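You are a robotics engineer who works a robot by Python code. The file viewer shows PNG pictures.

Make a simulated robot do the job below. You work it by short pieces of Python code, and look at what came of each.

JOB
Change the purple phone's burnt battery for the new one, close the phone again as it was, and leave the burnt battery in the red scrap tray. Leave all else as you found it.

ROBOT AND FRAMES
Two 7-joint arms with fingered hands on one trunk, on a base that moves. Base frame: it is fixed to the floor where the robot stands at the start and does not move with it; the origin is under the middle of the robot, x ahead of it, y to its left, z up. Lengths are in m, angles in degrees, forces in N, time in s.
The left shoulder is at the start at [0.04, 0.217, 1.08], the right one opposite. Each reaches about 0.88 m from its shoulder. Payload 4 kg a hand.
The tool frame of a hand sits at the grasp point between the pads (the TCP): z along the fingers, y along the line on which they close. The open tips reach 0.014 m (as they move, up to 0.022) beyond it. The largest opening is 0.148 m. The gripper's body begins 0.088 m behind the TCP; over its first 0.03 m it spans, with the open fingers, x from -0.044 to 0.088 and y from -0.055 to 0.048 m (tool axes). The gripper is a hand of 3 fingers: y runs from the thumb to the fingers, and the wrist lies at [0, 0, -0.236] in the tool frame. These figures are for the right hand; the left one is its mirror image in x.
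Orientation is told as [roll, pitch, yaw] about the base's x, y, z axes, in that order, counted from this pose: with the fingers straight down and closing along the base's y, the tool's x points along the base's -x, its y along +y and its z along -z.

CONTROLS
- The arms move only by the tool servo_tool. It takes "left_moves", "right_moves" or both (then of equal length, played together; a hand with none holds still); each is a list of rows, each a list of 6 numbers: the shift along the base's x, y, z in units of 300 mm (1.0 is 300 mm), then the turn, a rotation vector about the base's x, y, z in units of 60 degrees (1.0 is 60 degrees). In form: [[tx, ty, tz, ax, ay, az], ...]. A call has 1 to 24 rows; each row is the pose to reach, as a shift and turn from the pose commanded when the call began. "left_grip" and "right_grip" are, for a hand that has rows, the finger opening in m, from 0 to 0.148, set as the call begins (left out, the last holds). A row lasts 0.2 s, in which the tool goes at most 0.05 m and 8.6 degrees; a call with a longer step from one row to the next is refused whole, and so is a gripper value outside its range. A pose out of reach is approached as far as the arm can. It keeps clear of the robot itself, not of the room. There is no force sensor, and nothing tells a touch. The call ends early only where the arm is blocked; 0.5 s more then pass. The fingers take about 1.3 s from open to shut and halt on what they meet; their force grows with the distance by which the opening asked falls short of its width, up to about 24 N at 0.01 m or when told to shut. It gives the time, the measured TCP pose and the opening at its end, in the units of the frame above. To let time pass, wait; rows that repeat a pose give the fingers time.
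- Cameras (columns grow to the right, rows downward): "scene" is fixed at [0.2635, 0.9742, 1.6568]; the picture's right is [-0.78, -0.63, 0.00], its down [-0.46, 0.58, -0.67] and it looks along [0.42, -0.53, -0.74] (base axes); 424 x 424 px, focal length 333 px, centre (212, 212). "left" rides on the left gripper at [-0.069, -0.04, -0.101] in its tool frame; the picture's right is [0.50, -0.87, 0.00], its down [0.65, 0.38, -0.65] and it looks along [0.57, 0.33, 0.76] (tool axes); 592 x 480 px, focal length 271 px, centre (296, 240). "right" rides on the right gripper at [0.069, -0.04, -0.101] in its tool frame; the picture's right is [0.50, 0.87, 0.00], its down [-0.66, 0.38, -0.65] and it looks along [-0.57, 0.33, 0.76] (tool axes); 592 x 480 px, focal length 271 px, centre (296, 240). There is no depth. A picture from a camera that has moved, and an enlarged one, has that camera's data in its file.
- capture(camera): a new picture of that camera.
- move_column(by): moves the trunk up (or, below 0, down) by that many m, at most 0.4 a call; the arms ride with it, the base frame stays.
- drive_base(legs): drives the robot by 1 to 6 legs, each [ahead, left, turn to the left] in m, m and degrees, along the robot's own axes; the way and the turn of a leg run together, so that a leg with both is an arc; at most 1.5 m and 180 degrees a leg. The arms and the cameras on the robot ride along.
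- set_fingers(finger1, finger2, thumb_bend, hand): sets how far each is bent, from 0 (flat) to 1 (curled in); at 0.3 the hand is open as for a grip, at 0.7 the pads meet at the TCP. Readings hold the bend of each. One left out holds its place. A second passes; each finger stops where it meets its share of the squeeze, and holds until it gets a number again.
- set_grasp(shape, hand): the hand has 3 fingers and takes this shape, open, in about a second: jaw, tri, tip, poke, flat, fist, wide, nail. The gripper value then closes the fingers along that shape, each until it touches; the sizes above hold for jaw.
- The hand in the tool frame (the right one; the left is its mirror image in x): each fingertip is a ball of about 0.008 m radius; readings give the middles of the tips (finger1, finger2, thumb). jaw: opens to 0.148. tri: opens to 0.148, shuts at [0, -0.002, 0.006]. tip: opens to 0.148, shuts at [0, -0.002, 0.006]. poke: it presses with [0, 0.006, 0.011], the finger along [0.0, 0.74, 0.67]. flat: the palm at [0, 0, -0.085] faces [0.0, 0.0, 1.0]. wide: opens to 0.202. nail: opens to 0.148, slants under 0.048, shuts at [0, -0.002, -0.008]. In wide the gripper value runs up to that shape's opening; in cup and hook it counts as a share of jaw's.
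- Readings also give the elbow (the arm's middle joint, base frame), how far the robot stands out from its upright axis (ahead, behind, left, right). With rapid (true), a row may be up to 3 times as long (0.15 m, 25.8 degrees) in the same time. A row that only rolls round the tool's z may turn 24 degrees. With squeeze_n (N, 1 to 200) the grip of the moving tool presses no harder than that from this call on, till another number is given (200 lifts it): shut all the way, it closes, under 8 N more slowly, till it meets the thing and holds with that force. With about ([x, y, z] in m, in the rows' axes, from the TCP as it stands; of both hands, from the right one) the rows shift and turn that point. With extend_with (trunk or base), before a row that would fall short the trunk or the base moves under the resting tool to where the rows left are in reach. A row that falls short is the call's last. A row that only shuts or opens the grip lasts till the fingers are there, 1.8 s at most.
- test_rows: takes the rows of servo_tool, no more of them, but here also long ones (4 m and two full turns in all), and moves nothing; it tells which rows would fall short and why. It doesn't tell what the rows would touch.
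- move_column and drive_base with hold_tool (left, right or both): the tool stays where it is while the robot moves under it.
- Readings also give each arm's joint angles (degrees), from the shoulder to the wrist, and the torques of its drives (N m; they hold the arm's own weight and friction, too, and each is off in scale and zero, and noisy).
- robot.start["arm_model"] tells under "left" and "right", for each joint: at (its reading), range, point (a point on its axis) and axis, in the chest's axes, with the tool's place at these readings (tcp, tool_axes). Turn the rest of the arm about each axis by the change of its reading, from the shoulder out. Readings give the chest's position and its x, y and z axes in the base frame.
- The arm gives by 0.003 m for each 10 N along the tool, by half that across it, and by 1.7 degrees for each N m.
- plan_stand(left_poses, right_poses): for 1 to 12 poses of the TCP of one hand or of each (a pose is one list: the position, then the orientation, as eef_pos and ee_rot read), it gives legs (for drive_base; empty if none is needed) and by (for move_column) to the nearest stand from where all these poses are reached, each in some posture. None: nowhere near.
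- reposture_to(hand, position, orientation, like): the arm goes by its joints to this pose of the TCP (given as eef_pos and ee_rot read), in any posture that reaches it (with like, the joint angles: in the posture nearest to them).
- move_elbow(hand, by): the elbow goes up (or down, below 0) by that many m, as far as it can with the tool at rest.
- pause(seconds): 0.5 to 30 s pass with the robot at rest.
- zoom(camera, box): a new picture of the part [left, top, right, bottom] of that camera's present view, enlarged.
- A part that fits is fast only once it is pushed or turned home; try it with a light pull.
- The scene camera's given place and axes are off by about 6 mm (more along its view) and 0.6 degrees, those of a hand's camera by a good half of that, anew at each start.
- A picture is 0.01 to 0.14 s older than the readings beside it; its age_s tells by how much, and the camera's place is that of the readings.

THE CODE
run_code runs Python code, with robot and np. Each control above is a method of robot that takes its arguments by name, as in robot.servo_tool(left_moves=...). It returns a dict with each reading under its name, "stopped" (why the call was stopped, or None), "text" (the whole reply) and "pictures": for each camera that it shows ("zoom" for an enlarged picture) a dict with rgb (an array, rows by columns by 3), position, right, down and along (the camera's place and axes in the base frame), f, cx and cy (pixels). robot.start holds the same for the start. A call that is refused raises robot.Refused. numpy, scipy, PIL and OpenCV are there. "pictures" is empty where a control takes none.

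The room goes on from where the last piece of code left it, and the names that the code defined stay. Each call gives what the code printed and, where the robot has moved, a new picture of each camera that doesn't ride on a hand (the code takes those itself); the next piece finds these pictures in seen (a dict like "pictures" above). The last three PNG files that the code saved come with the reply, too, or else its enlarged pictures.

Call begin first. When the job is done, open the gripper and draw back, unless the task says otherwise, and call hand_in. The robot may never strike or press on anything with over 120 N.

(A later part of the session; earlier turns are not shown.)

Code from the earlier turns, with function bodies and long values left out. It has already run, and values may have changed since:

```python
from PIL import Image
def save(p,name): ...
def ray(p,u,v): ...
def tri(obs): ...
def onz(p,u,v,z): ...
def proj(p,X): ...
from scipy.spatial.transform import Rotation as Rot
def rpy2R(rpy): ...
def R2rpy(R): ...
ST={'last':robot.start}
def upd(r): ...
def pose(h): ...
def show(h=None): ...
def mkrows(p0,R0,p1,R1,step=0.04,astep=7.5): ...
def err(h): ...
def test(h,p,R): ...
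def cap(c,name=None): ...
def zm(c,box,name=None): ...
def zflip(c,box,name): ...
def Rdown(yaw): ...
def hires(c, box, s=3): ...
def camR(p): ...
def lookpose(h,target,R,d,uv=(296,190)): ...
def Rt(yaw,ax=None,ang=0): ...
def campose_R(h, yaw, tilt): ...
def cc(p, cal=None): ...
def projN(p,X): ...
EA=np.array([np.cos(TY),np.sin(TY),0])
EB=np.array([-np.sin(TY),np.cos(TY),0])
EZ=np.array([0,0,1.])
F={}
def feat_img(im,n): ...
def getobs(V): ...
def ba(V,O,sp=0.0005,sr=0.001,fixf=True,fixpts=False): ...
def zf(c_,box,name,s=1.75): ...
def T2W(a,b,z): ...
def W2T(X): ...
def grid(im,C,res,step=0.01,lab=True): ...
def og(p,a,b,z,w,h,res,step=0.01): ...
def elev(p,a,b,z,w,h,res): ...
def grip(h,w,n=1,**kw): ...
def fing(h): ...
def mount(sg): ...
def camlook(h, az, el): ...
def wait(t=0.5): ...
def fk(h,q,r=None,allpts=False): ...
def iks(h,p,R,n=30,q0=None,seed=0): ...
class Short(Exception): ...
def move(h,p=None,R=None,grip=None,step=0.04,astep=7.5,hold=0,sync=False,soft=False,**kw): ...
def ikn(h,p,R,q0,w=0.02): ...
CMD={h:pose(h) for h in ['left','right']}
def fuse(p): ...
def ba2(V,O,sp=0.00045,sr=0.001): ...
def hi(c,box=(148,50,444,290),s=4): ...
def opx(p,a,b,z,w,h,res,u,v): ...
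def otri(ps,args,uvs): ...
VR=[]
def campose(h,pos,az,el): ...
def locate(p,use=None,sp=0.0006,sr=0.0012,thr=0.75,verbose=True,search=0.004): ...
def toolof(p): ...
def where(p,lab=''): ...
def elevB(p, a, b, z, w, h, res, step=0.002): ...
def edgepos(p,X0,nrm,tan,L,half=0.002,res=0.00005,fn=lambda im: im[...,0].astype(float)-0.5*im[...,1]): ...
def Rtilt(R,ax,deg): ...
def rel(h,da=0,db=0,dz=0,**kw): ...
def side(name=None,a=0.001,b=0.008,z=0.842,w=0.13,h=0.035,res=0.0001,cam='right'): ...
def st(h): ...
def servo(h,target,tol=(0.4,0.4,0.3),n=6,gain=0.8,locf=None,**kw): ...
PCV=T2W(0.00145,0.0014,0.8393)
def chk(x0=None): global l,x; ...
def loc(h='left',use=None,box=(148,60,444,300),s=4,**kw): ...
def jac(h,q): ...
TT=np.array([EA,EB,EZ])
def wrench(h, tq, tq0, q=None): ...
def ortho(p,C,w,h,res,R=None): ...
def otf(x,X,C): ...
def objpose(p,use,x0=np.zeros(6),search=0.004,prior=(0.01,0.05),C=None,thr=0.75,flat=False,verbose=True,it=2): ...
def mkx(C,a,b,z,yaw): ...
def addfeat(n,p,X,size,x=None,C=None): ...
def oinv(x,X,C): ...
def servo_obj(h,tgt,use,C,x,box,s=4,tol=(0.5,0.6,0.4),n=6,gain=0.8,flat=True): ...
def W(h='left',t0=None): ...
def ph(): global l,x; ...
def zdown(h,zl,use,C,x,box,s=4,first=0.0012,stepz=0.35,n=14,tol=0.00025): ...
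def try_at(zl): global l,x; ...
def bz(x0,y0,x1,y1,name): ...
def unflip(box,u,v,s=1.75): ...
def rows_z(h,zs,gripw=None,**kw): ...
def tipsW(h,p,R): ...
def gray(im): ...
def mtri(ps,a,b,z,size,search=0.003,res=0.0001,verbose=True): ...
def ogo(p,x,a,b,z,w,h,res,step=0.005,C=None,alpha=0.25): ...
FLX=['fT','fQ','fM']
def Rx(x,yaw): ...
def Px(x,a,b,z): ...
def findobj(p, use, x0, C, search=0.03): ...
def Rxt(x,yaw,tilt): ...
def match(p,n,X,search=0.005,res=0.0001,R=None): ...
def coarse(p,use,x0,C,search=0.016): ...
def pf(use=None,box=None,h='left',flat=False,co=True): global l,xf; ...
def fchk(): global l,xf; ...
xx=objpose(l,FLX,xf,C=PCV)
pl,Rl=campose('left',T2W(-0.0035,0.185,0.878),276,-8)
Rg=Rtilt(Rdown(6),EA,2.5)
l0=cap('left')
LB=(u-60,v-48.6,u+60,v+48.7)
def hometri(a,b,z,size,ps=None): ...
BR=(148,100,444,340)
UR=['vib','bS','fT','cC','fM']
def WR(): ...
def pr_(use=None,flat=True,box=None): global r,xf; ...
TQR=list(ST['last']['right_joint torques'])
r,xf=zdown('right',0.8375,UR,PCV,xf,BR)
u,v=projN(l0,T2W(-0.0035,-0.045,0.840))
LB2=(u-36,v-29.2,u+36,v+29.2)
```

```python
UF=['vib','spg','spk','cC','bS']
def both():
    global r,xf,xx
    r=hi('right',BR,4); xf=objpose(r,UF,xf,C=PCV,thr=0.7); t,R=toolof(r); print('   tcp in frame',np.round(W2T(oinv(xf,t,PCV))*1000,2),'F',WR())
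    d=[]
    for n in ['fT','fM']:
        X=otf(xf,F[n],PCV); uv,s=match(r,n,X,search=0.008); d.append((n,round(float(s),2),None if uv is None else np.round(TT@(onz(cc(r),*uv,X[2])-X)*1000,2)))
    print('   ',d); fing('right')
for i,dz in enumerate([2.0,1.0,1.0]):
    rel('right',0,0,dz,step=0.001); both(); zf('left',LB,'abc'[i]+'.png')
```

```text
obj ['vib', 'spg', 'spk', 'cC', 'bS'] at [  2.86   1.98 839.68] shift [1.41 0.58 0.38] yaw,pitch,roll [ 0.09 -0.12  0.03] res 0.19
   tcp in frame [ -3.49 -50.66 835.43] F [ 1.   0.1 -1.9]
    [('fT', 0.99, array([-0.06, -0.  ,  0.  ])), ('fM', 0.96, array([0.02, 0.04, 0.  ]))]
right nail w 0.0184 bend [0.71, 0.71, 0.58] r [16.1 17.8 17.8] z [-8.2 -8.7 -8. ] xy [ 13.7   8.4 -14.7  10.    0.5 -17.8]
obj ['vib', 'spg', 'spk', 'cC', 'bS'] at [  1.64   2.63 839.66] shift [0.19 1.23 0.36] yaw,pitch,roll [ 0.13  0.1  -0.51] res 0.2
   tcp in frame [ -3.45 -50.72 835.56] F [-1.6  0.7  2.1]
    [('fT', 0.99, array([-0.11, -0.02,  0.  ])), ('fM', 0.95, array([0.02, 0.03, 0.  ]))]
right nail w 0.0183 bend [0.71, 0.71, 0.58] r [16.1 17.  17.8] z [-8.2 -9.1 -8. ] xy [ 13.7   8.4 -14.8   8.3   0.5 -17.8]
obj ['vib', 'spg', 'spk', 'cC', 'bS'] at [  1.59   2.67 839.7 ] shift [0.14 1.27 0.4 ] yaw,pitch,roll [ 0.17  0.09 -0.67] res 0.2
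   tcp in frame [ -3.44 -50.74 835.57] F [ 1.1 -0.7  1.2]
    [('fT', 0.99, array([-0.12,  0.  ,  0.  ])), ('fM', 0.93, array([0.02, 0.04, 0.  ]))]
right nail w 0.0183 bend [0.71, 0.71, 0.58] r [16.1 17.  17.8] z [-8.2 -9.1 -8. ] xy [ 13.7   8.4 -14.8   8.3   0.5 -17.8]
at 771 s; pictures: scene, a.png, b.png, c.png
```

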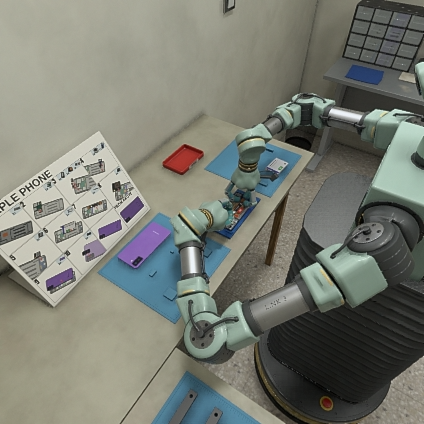

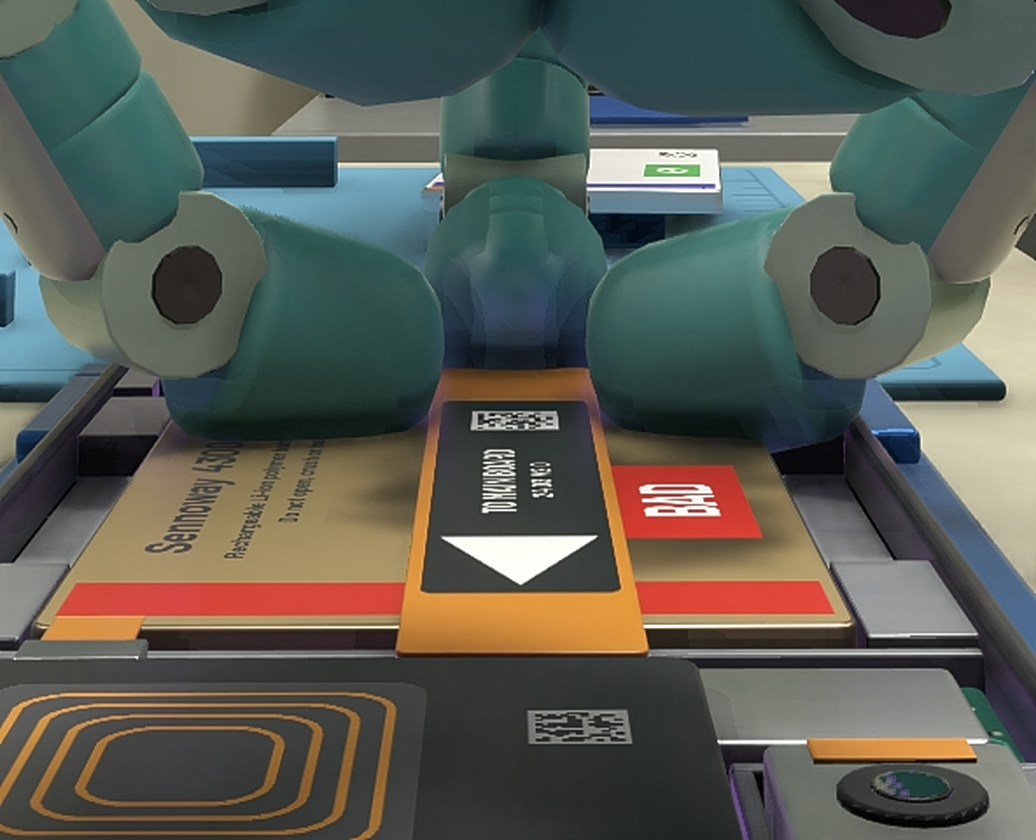

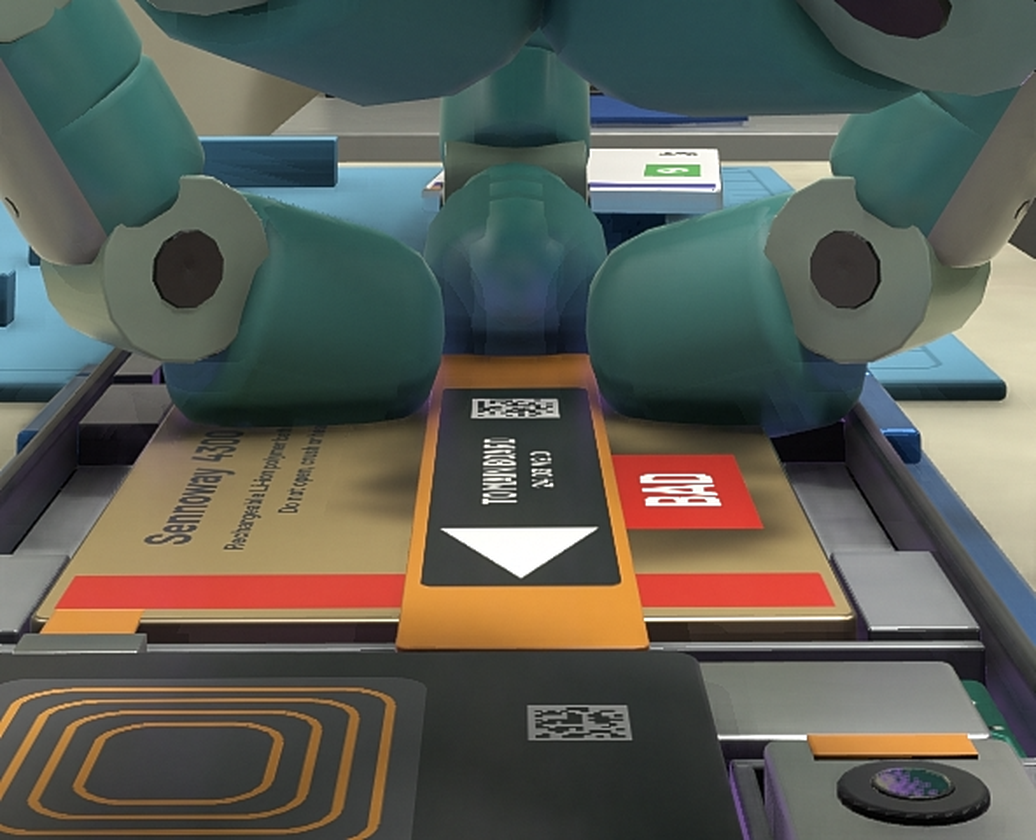

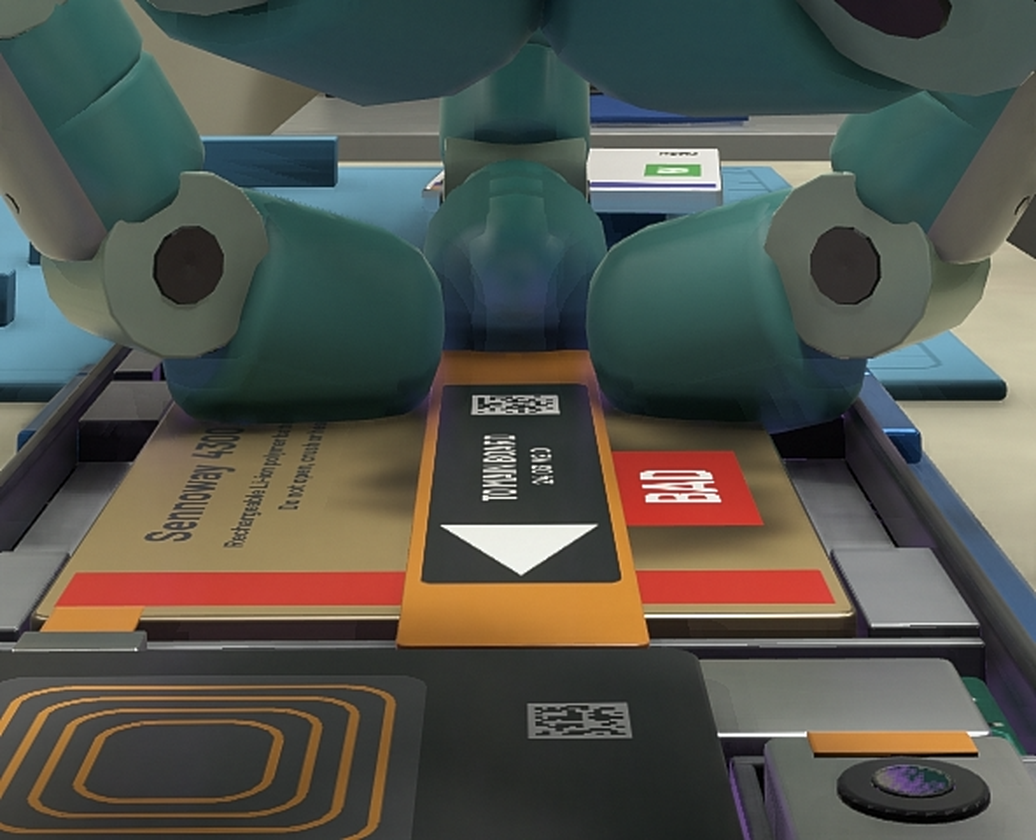

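```python
rel('right',0,0,-2.3,step=0.001); both()
Rp=camlook('left',276,15)
tp=tipsW('left',T2W(0,0,0),Rp); print(tp)
low=np.argsort(tp[:,2])[:2]; off=tp[low].mean(0)-np.array([0,0,8.0]); print('contact offset',off)
PP=T2W(*((np.array([3.0,43.0,837.7])-off)/1000))
print(test('left',PP+EZ*0.01,Rp))
```

```text
obj ['vib', 'spg', 'spk', 'cC', 'bS'] at [  1.85   2.79 839.67] shift [0.4  1.39 0.37] yaw,pitch,roll [ 0.06 -0.13 -0.28] res 0.18
   tcp in frame [ -3.01 -51.39 835.74] F [ 1.9  0.6 -0.2]
    [('fT', 0.99, array([-0.16,  0.02,  0.  ])), ('fM', 0.94, array([0.02, 0.05, 0.  ]))]
right nail w 0.0176 bend [0.71, 0.71, 0.59] r [17.5 17.  16.1] z [-7.8 -9.1 -8.3] xy [ 15.7   7.7 -14.8   8.3   0.8 -16.1]
[[-5.9 -0.9 -8. ]
 [ 0.8 -9.2 -1.8]
 [ 6.7 -0.6 -6.7]]
contact offset [  0.4   -0.75 -15.35]
every row is in reach
left fingertips at the last pose, as now bent (base frame): [[0.682, 0.375, 0.856], [0.689, 0.367, 0.862], [0.694, 0.377, 0.856]]
at 772 s; pictures: scene, 2220_zoom.png, 2221_zoom.png, 2222_zoom.png
```

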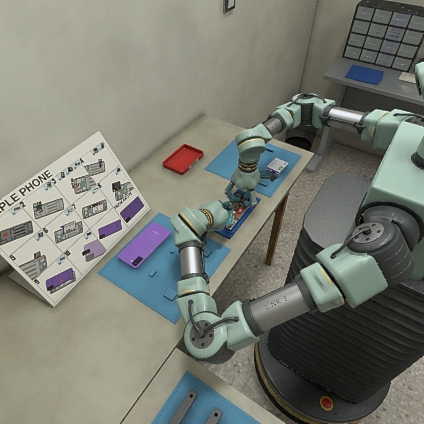

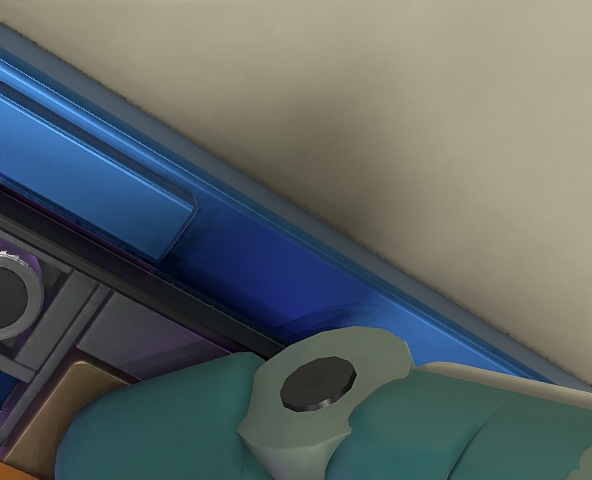

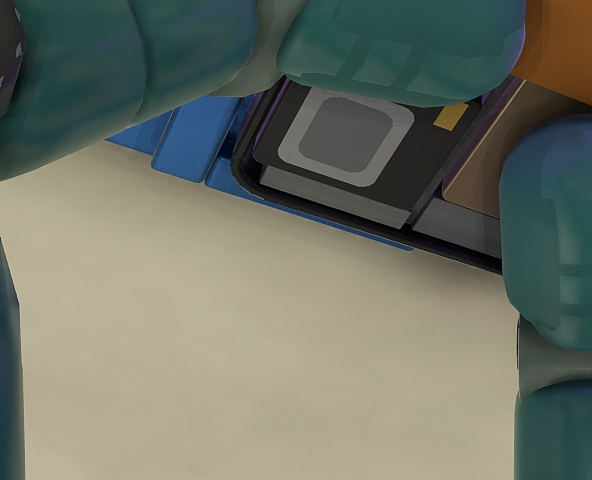

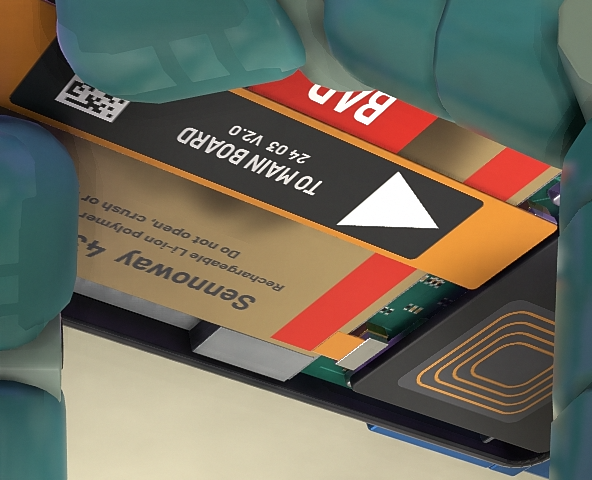

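```python
move('left',PP+EZ*0.02,Rp,step=0.02,astep=6); move('left',PP+EZ*0.003,Rp,step=0.006); wait()
TQ1=list(ST['last']['left_joint torques'])
for i in range(8):
    rel('left',0,0,-1.5,step=0.002); f=W()[0]; print(np.round(W2T(CMD['left'][0])[2]*1000,1),f)
    if f[2]<-11: break
both()
l0=cap('left'); Image.fromarray(l0['rgb'][::-1,::-1]).resize((1184,960),Image.LANCZOS).save('l.png'); Image.fromarray(r['rgb']).save('r.png')
```

```text
854.6 [ 1.  -1.7 -1.5]
853.1 [-1.2 -1.4 -3.1]
851.6 [ 0.5 -1.7 -4.6]
850.1 [ 0.9 -1.1 -6.7]
848.6 [-2.1 -0.2 -8.5]
847.1 [  1.2  -1.6 -12. ]
obj ['vib', 'spg', 'bS'] at [  2.51   2.57 839.38] shift [1.06 1.17 0.08] yaw,pitch,roll [ 0.04 -0.07  0.02] res 0.0
   tcp in frame [ -3.27 -51.07 836.6 ] F [-0.4  0.8 -0.2]
    [('fT', 0.99, array([-0.05,  0.67,  0.  ])), ('fM', 0.94, array([0.22, 0.86, 0.  ]))]
right nail w 0.0174 bend [0.71, 0.71, 0.59] r [17.5 17.  16.1] z [-7.8 -9.1 -8.3] xy [ 15.7   7.7 -14.8   8.3   0.8 -16.1]
at 779 s; pictures: scene, l.png, r.png
```

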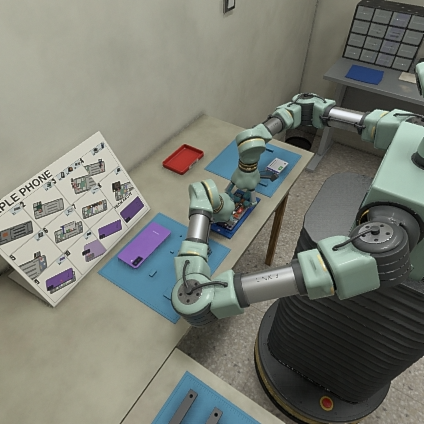

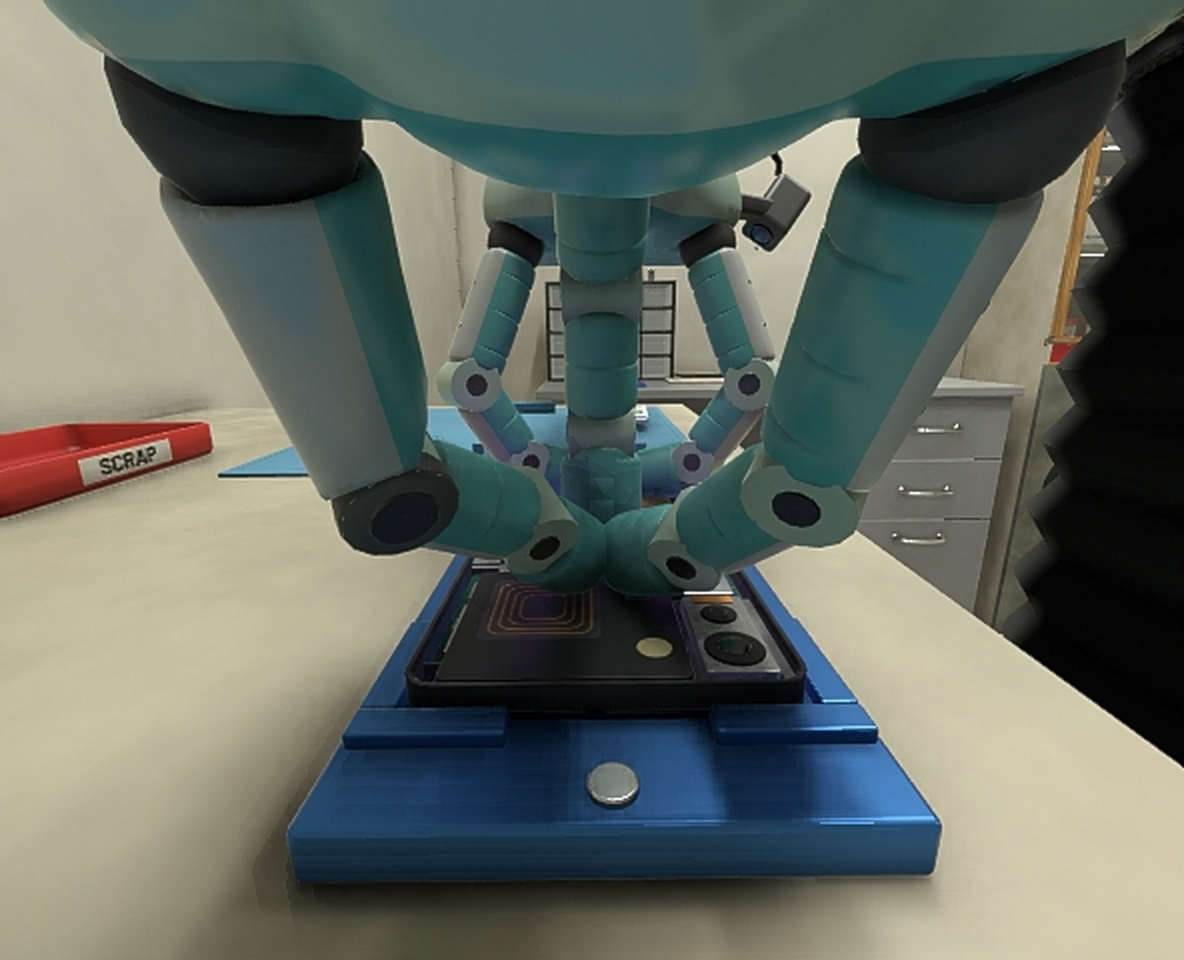

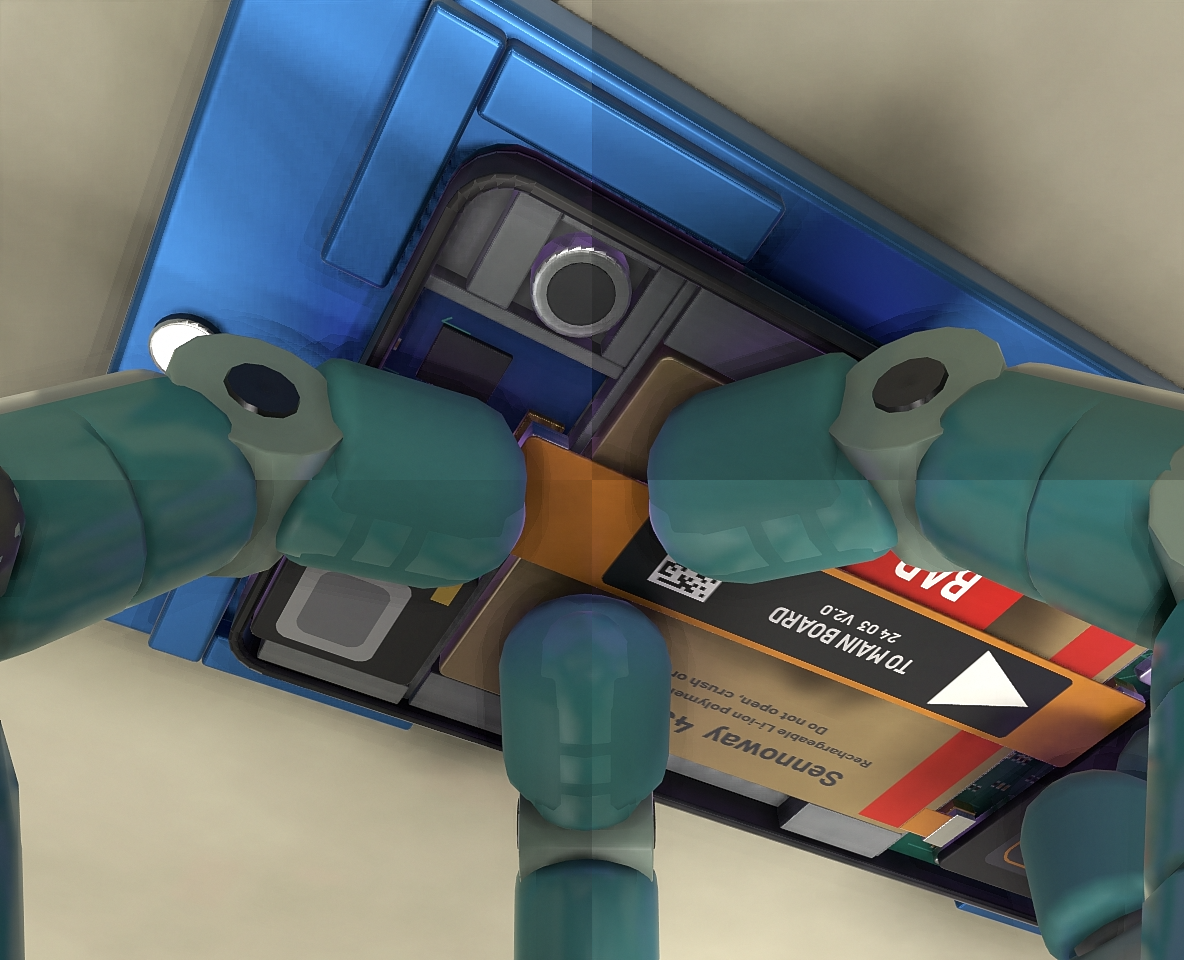

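```python
rel('right',0,0,2.0,step=0.001); both(); Image.fromarray(r['rgb']).save('r.png')
```

```text
obj ['vib', 'spg', 'bS'] at [  1.9    2.79 839.03] shift [ 0.45  1.39 -0.27] yaw,pitch,roll [ 0.01 -0.14 -0.12] res 0.0
   tcp in frame [ -3.5  -50.97 838.14] F [-0.9 -0.3  1. ]
    [('fT', 0.99, array([0.9 , 2.31, 0.  ])), ('fM', 0.95, array([1.18, 2.22, 0.  ]))]
right nail w 0.0174 bend [0.71, 0.71, 0.59] r [17.5 17.  16.1] z [-7.8 -9.1 -8.3] xy [ 15.7   7.7 -14.8   8.3   0.8 -16.1]
at 780 s; pictures: scene, r.png
```

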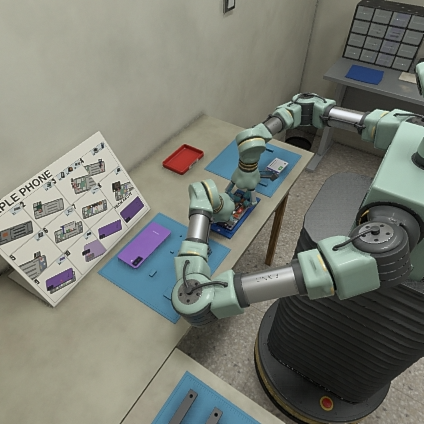

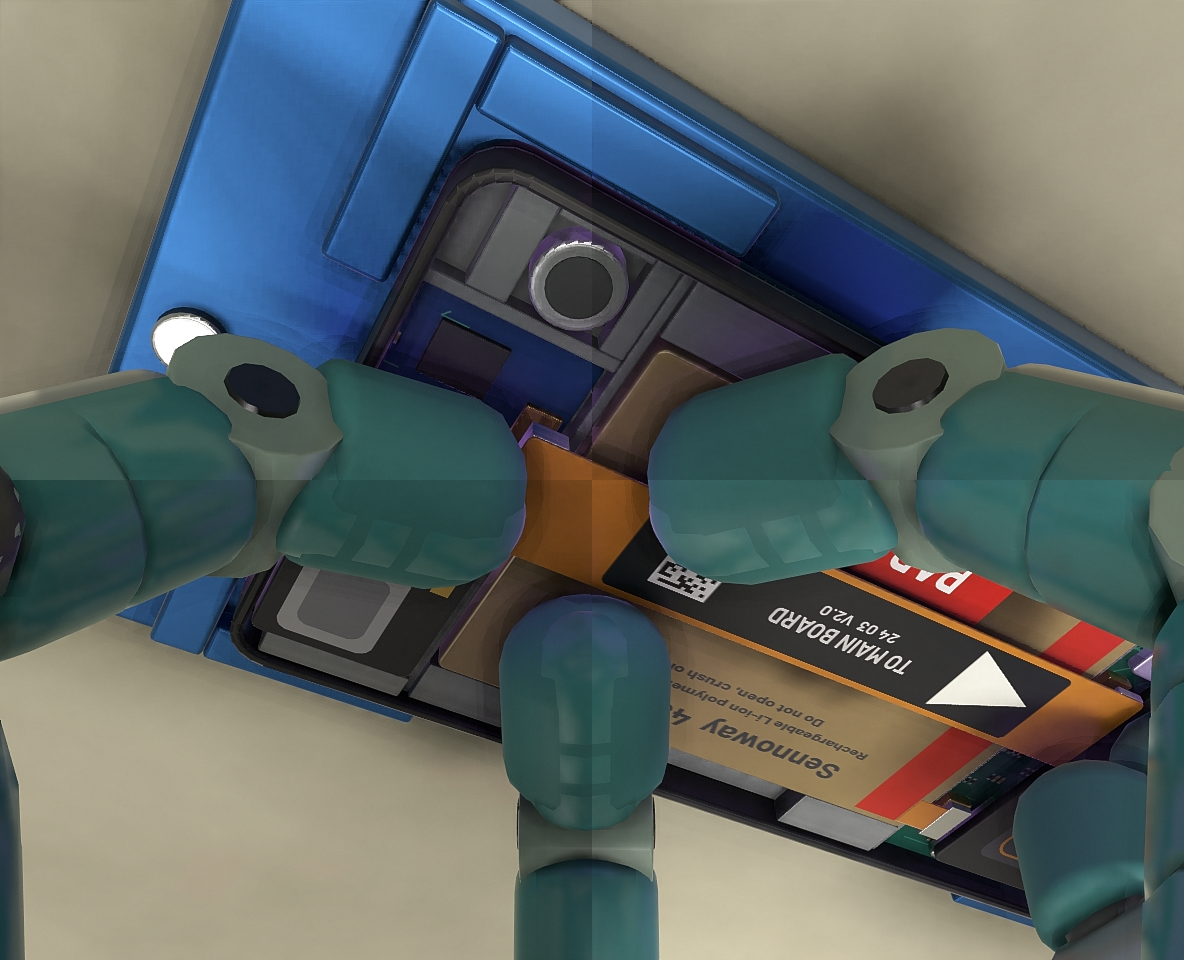

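```python
rel('left',0,3,12,step=0.004); move('left',pl,Rl,step=0.02)
rel('right',0,0,8,step=0.003); wait(); fing('right')
r=hi('right',BR,4)
xx=xf.copy(); xx[2]+=0.011; xx=objpose(r,['fT','fM','fQ'],xx,C=PCV,thr=0.6)
zf('left',LB,'a.png'); Image.fromarray(r['rgb']).save('r.png')
Image.fromarray(og(VR,0.075,-0.27,0.8225,0.32,0.30,0.0003,step=0.02)).save('b.png') if isinstance(VR,dict) else print(type(VR))
```

```text
right nail w 0.0178 bend [0.71, 0.71, 0.59] r [16.1 17.  16.1] z [-9.1 -9.1 -8.3] xy [ 14.5   7.  -14.8   8.3   0.8 -16.1]
obj ['fT', 'fM', 'fQ'] at [  1.09   2.77 850.6 ] shift [-0.36  1.37 11.3 ] yaw,pitch,roll [-0.03 -0.19 -0.9 ] res 0.49
<class 'list'>
at 784 s; pictures: scene, a.png, r.png
```

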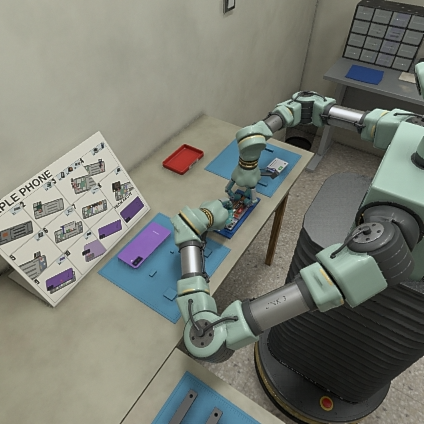

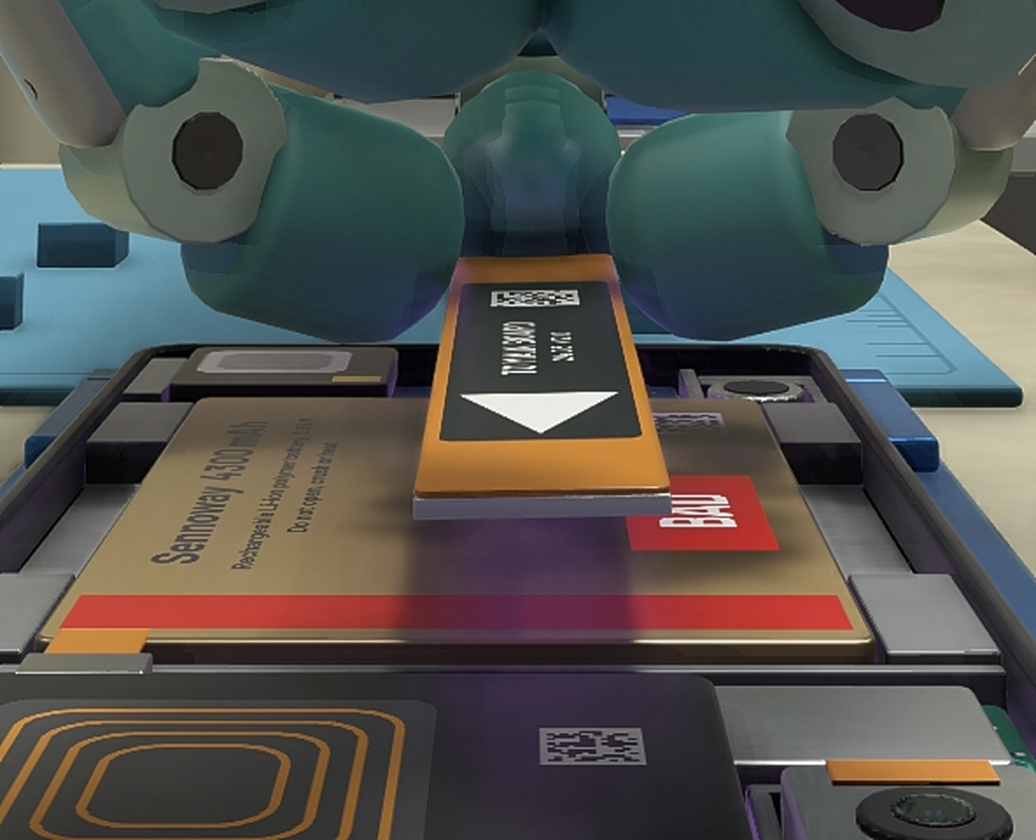

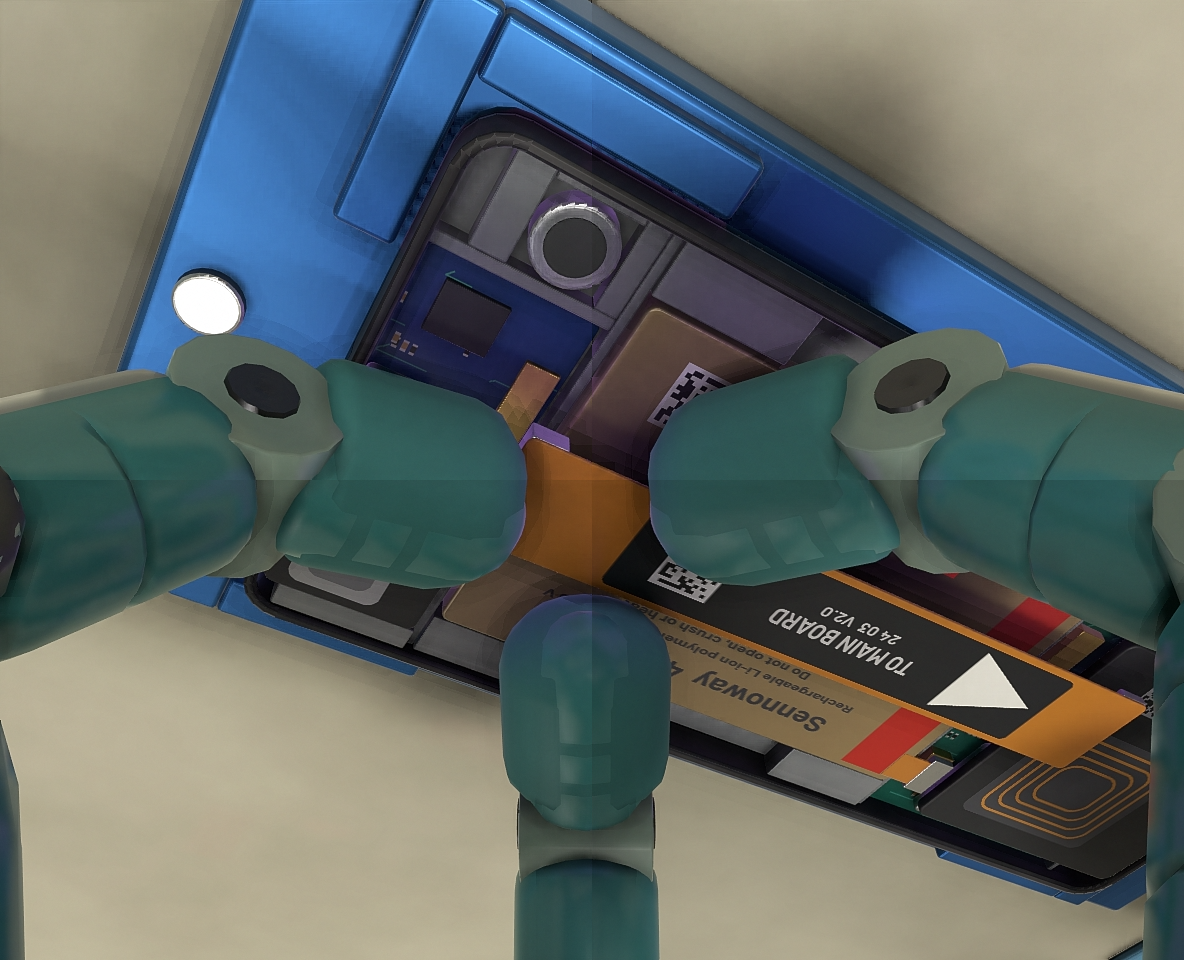

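```python
t,R=toolof(r); FXIN=(oinv(xx,t,PCV),Rot.from_rotvec(xx[3:]).inv().as_matrix()@R); print(W2T(FXIN[0])*1000,R2rpy(FXIN[1]))
Rf=Rtilt(CMD['right'][1],EA,0.9)
rel('right',0,0,15,step=0.008)
move('right',T2W(0.135,-0.249,0.862),Rf,step=0.02); move('right',T2W(0.135,-0.249,0.836),Rf,step=0.008); wait(); fing('right')
r0=cap('right'); Image.fromarray(r0['rgb']).resize((1184,960),Image.LANCZOS).save('r.png')
l0=cap('left'); u,v=projN(l0,T2W(0.135,-0.21,0.828)); LB3=(u-40,v-32.4,u+40,v+32.5); zf('left',LB3,'a.png')
```

```text
[ -3.1556 -51.483  835.3565] [ 3.0351 -0.0207  6.3829]
right nail w 0.0178 bend [0.71, 0.71, 0.59] r [16.1 17.  16.1] z [-9.1 -9.1 -8.3] xy [ 14.5   7.  -14.8   8.3   0.8 -16.1]
at 791 s; pictures: scene, r.png, a.png
```

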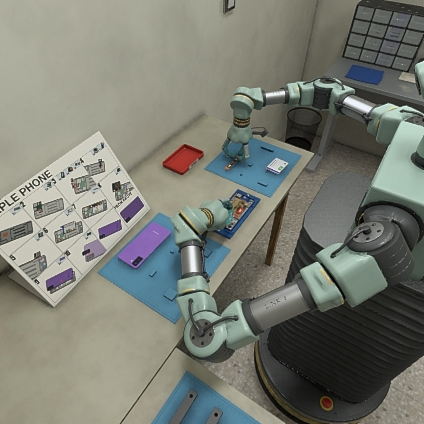

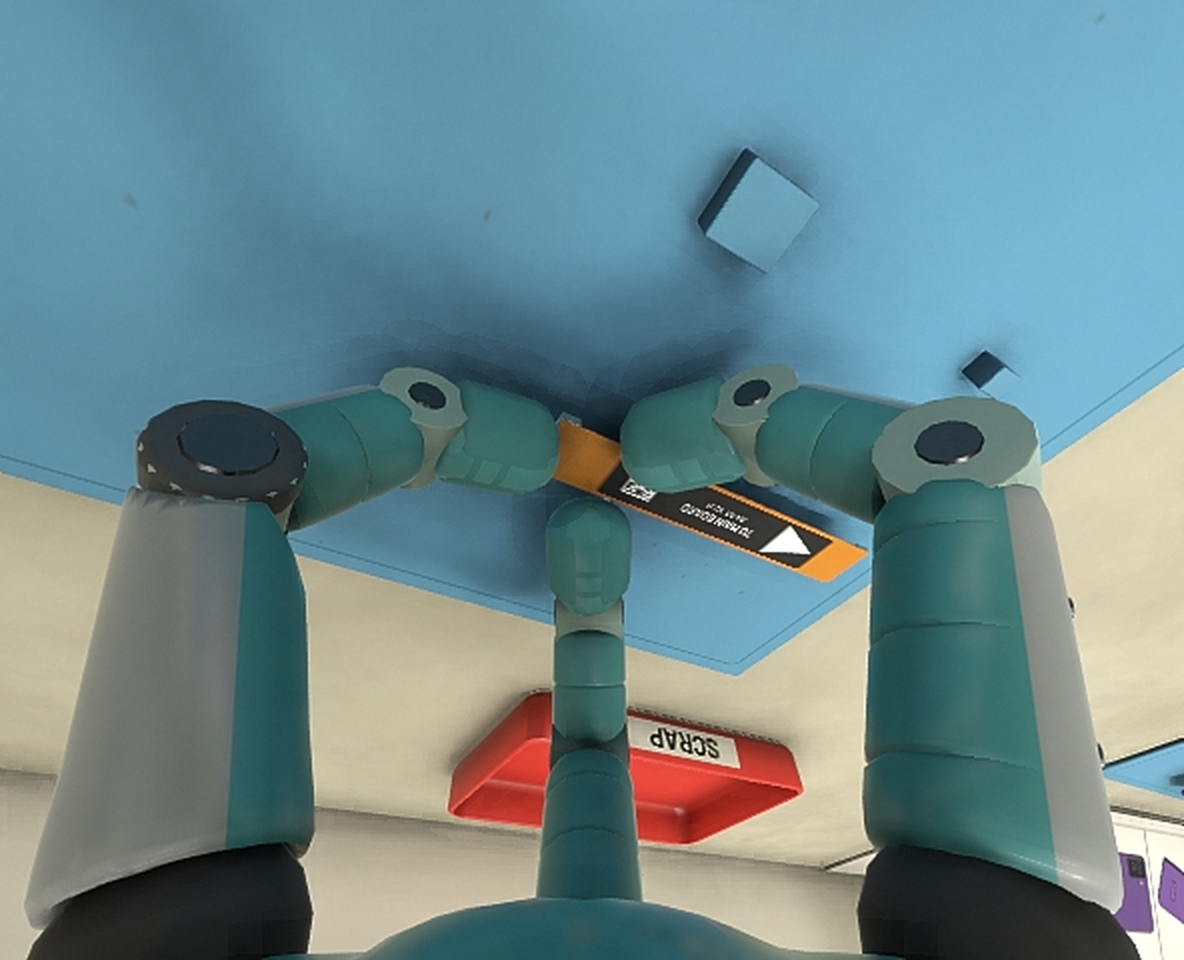

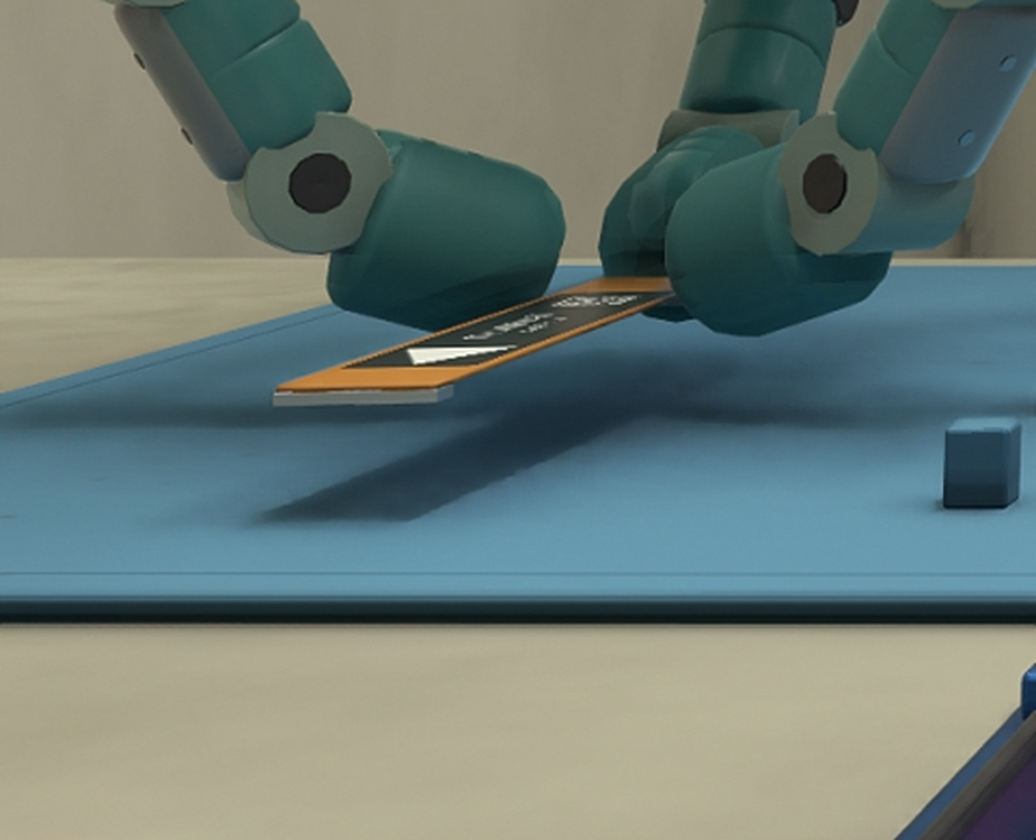

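```python
TQR=list(ST['last']['right_joint torques'])
rel('right',0,0,-10,step=0.004); print(WR()); zf('left',LB3,'a.png')
rel('right',0,0,-2,step=0.001); print(WR()); zf('left',LB3,'b.png')
```

```text
[-0.2 -0.1 -0.7]
[-0.2 -0.1 -2.1]
at 793 s; pictures: scene, a.png, b.png
```

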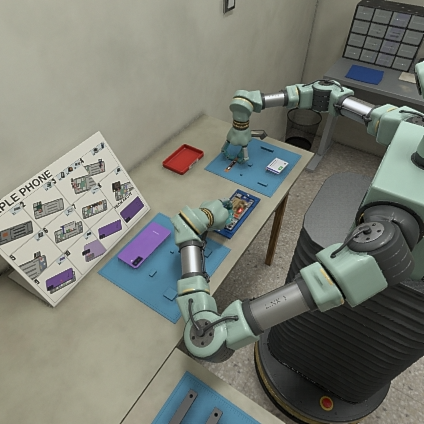

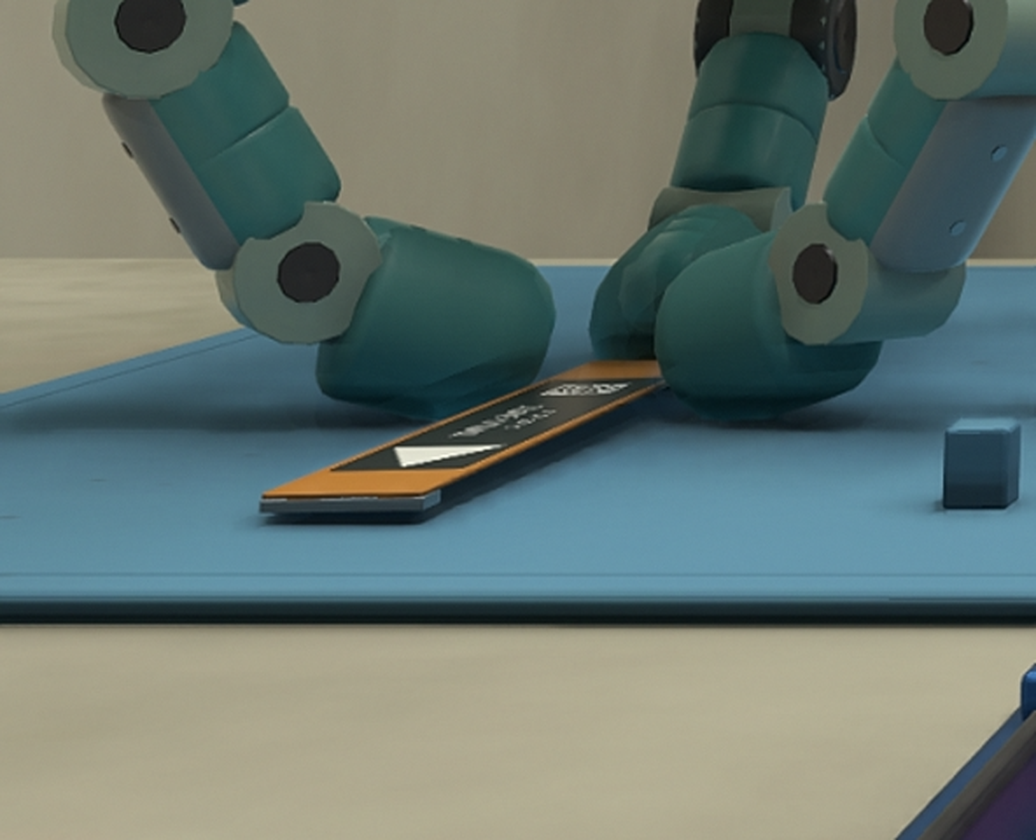

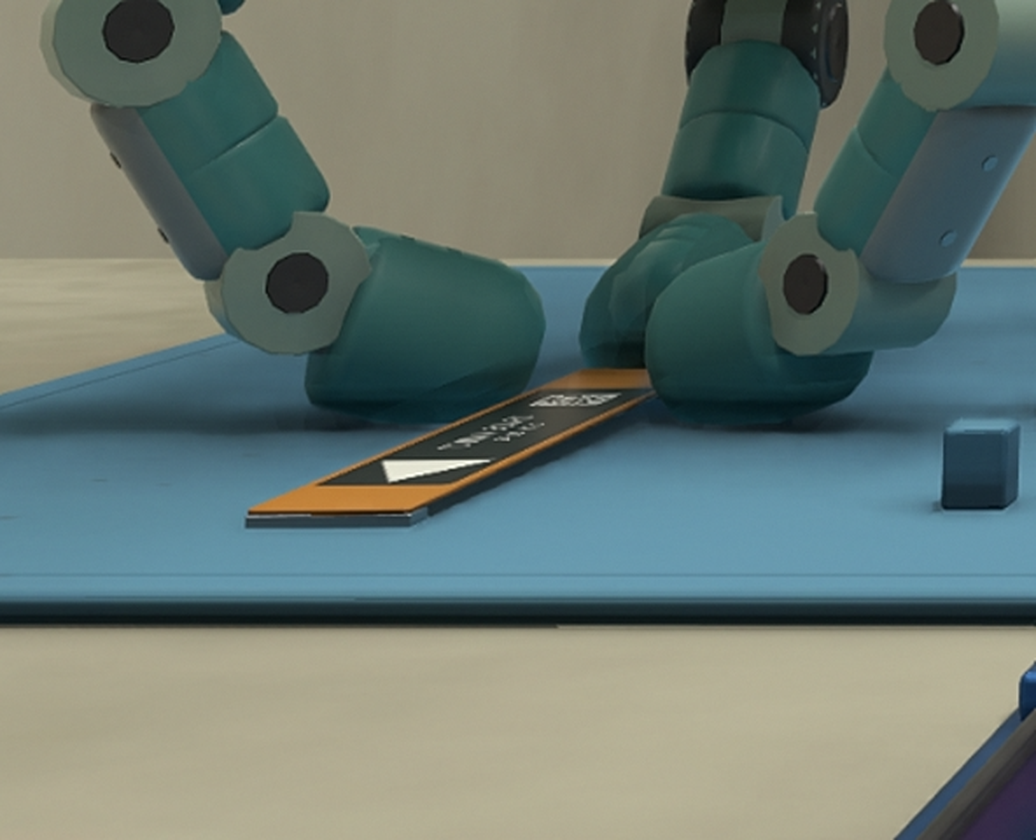

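```python
FXP=(CMD['right'][0].copy(),CMD['right'][1].copy())
grip('right',0.026,n=2); fing('right'); rel('right',0,0,5,step=0.003); rel('right',0,0,20); wait()
r=hi('right',BR,4)
xfl=mkx(PCV,0.1400,-0.1965,0.8260,0); xfl=coarse(r,FLX,xfl,PCV); xfl=objpose(r,FLX,xfl,C=PCV,flat=True,thr=0.6)
zf('left',LB3,'a.png')
upd(robot.set_grasp(shape='jaw',hand='right'))
Rt=camlook('right',36,35); pt=lookpose('right',T2W(0.30,-0.14,0.83),Rt,0.24,(296,150)); print(W2T(pt),R2rpy(Rt),tipsW('right',pt,Rt)); print(test('right',pt,Rt))
```

```text
right nail w 0.0252 bend [0.69, 0.69, 0.56] r [20.2 20.7 20.8] z [-8.2 -7.9 -8.8] xy [ 17.8   9.5 -18.   10.2  -0.1 -20.8]
obj ['fT', 'fQ'] at [ 142.73 -194.89  826.81] shift [ 141.28 -196.29  -12.49] yaw,pitch,roll [-0.85  0.    0.  ] res 0.01
[ 0.2643 -0.1606  0.9442] [  7.2217 -12.2832   5.2212] [[ 196.7 -119.5  928.2]
 [ 333.7 -121.4  958.6]
 [ 266.3 -240.2  928.2]]
every row is in reach
right fingertips at the last pose, as now bent (base frame): [[0.898, 0.234, 0.928], [1.036, 0.247, 0.958], [0.981, 0.12, 0.928]]
at 797 s; pictures: scene, a.png
```

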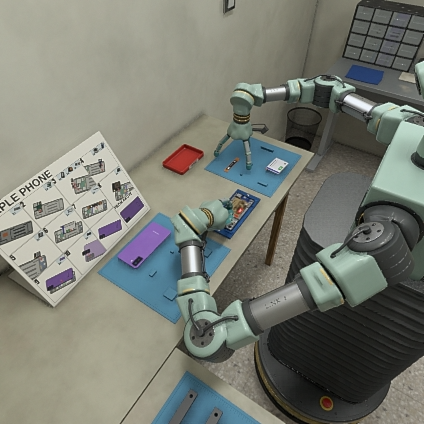

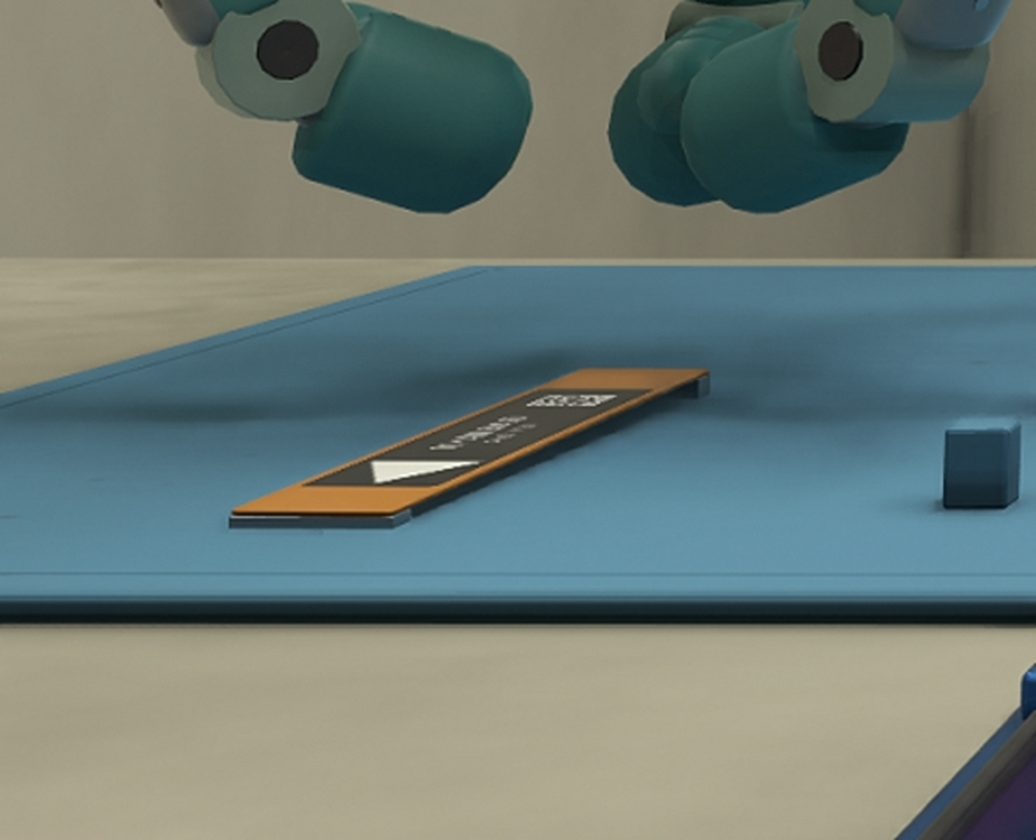

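```python
rel('right',0,0,40)
pt1=pt-0.08*EA; move('right',pt1,Rt); wait(); T1v=hi('right',(148,0,444,240),2)
move('right',pt+0.04*EB,Rt); wait(); T2v=hi('right',(148,0,444,240),2)
ar=(0.32,-0.14,0.84,0.24,0.2,0.00025)
Image.fromarray(og(T1v,*ar,step=0.02)).save('a.png'); Image.fromarray(og(T2v,*ar,step=0.02)).save('b.png')
```

```text
at 802 s; pictures: scene, a.png, b.png
```

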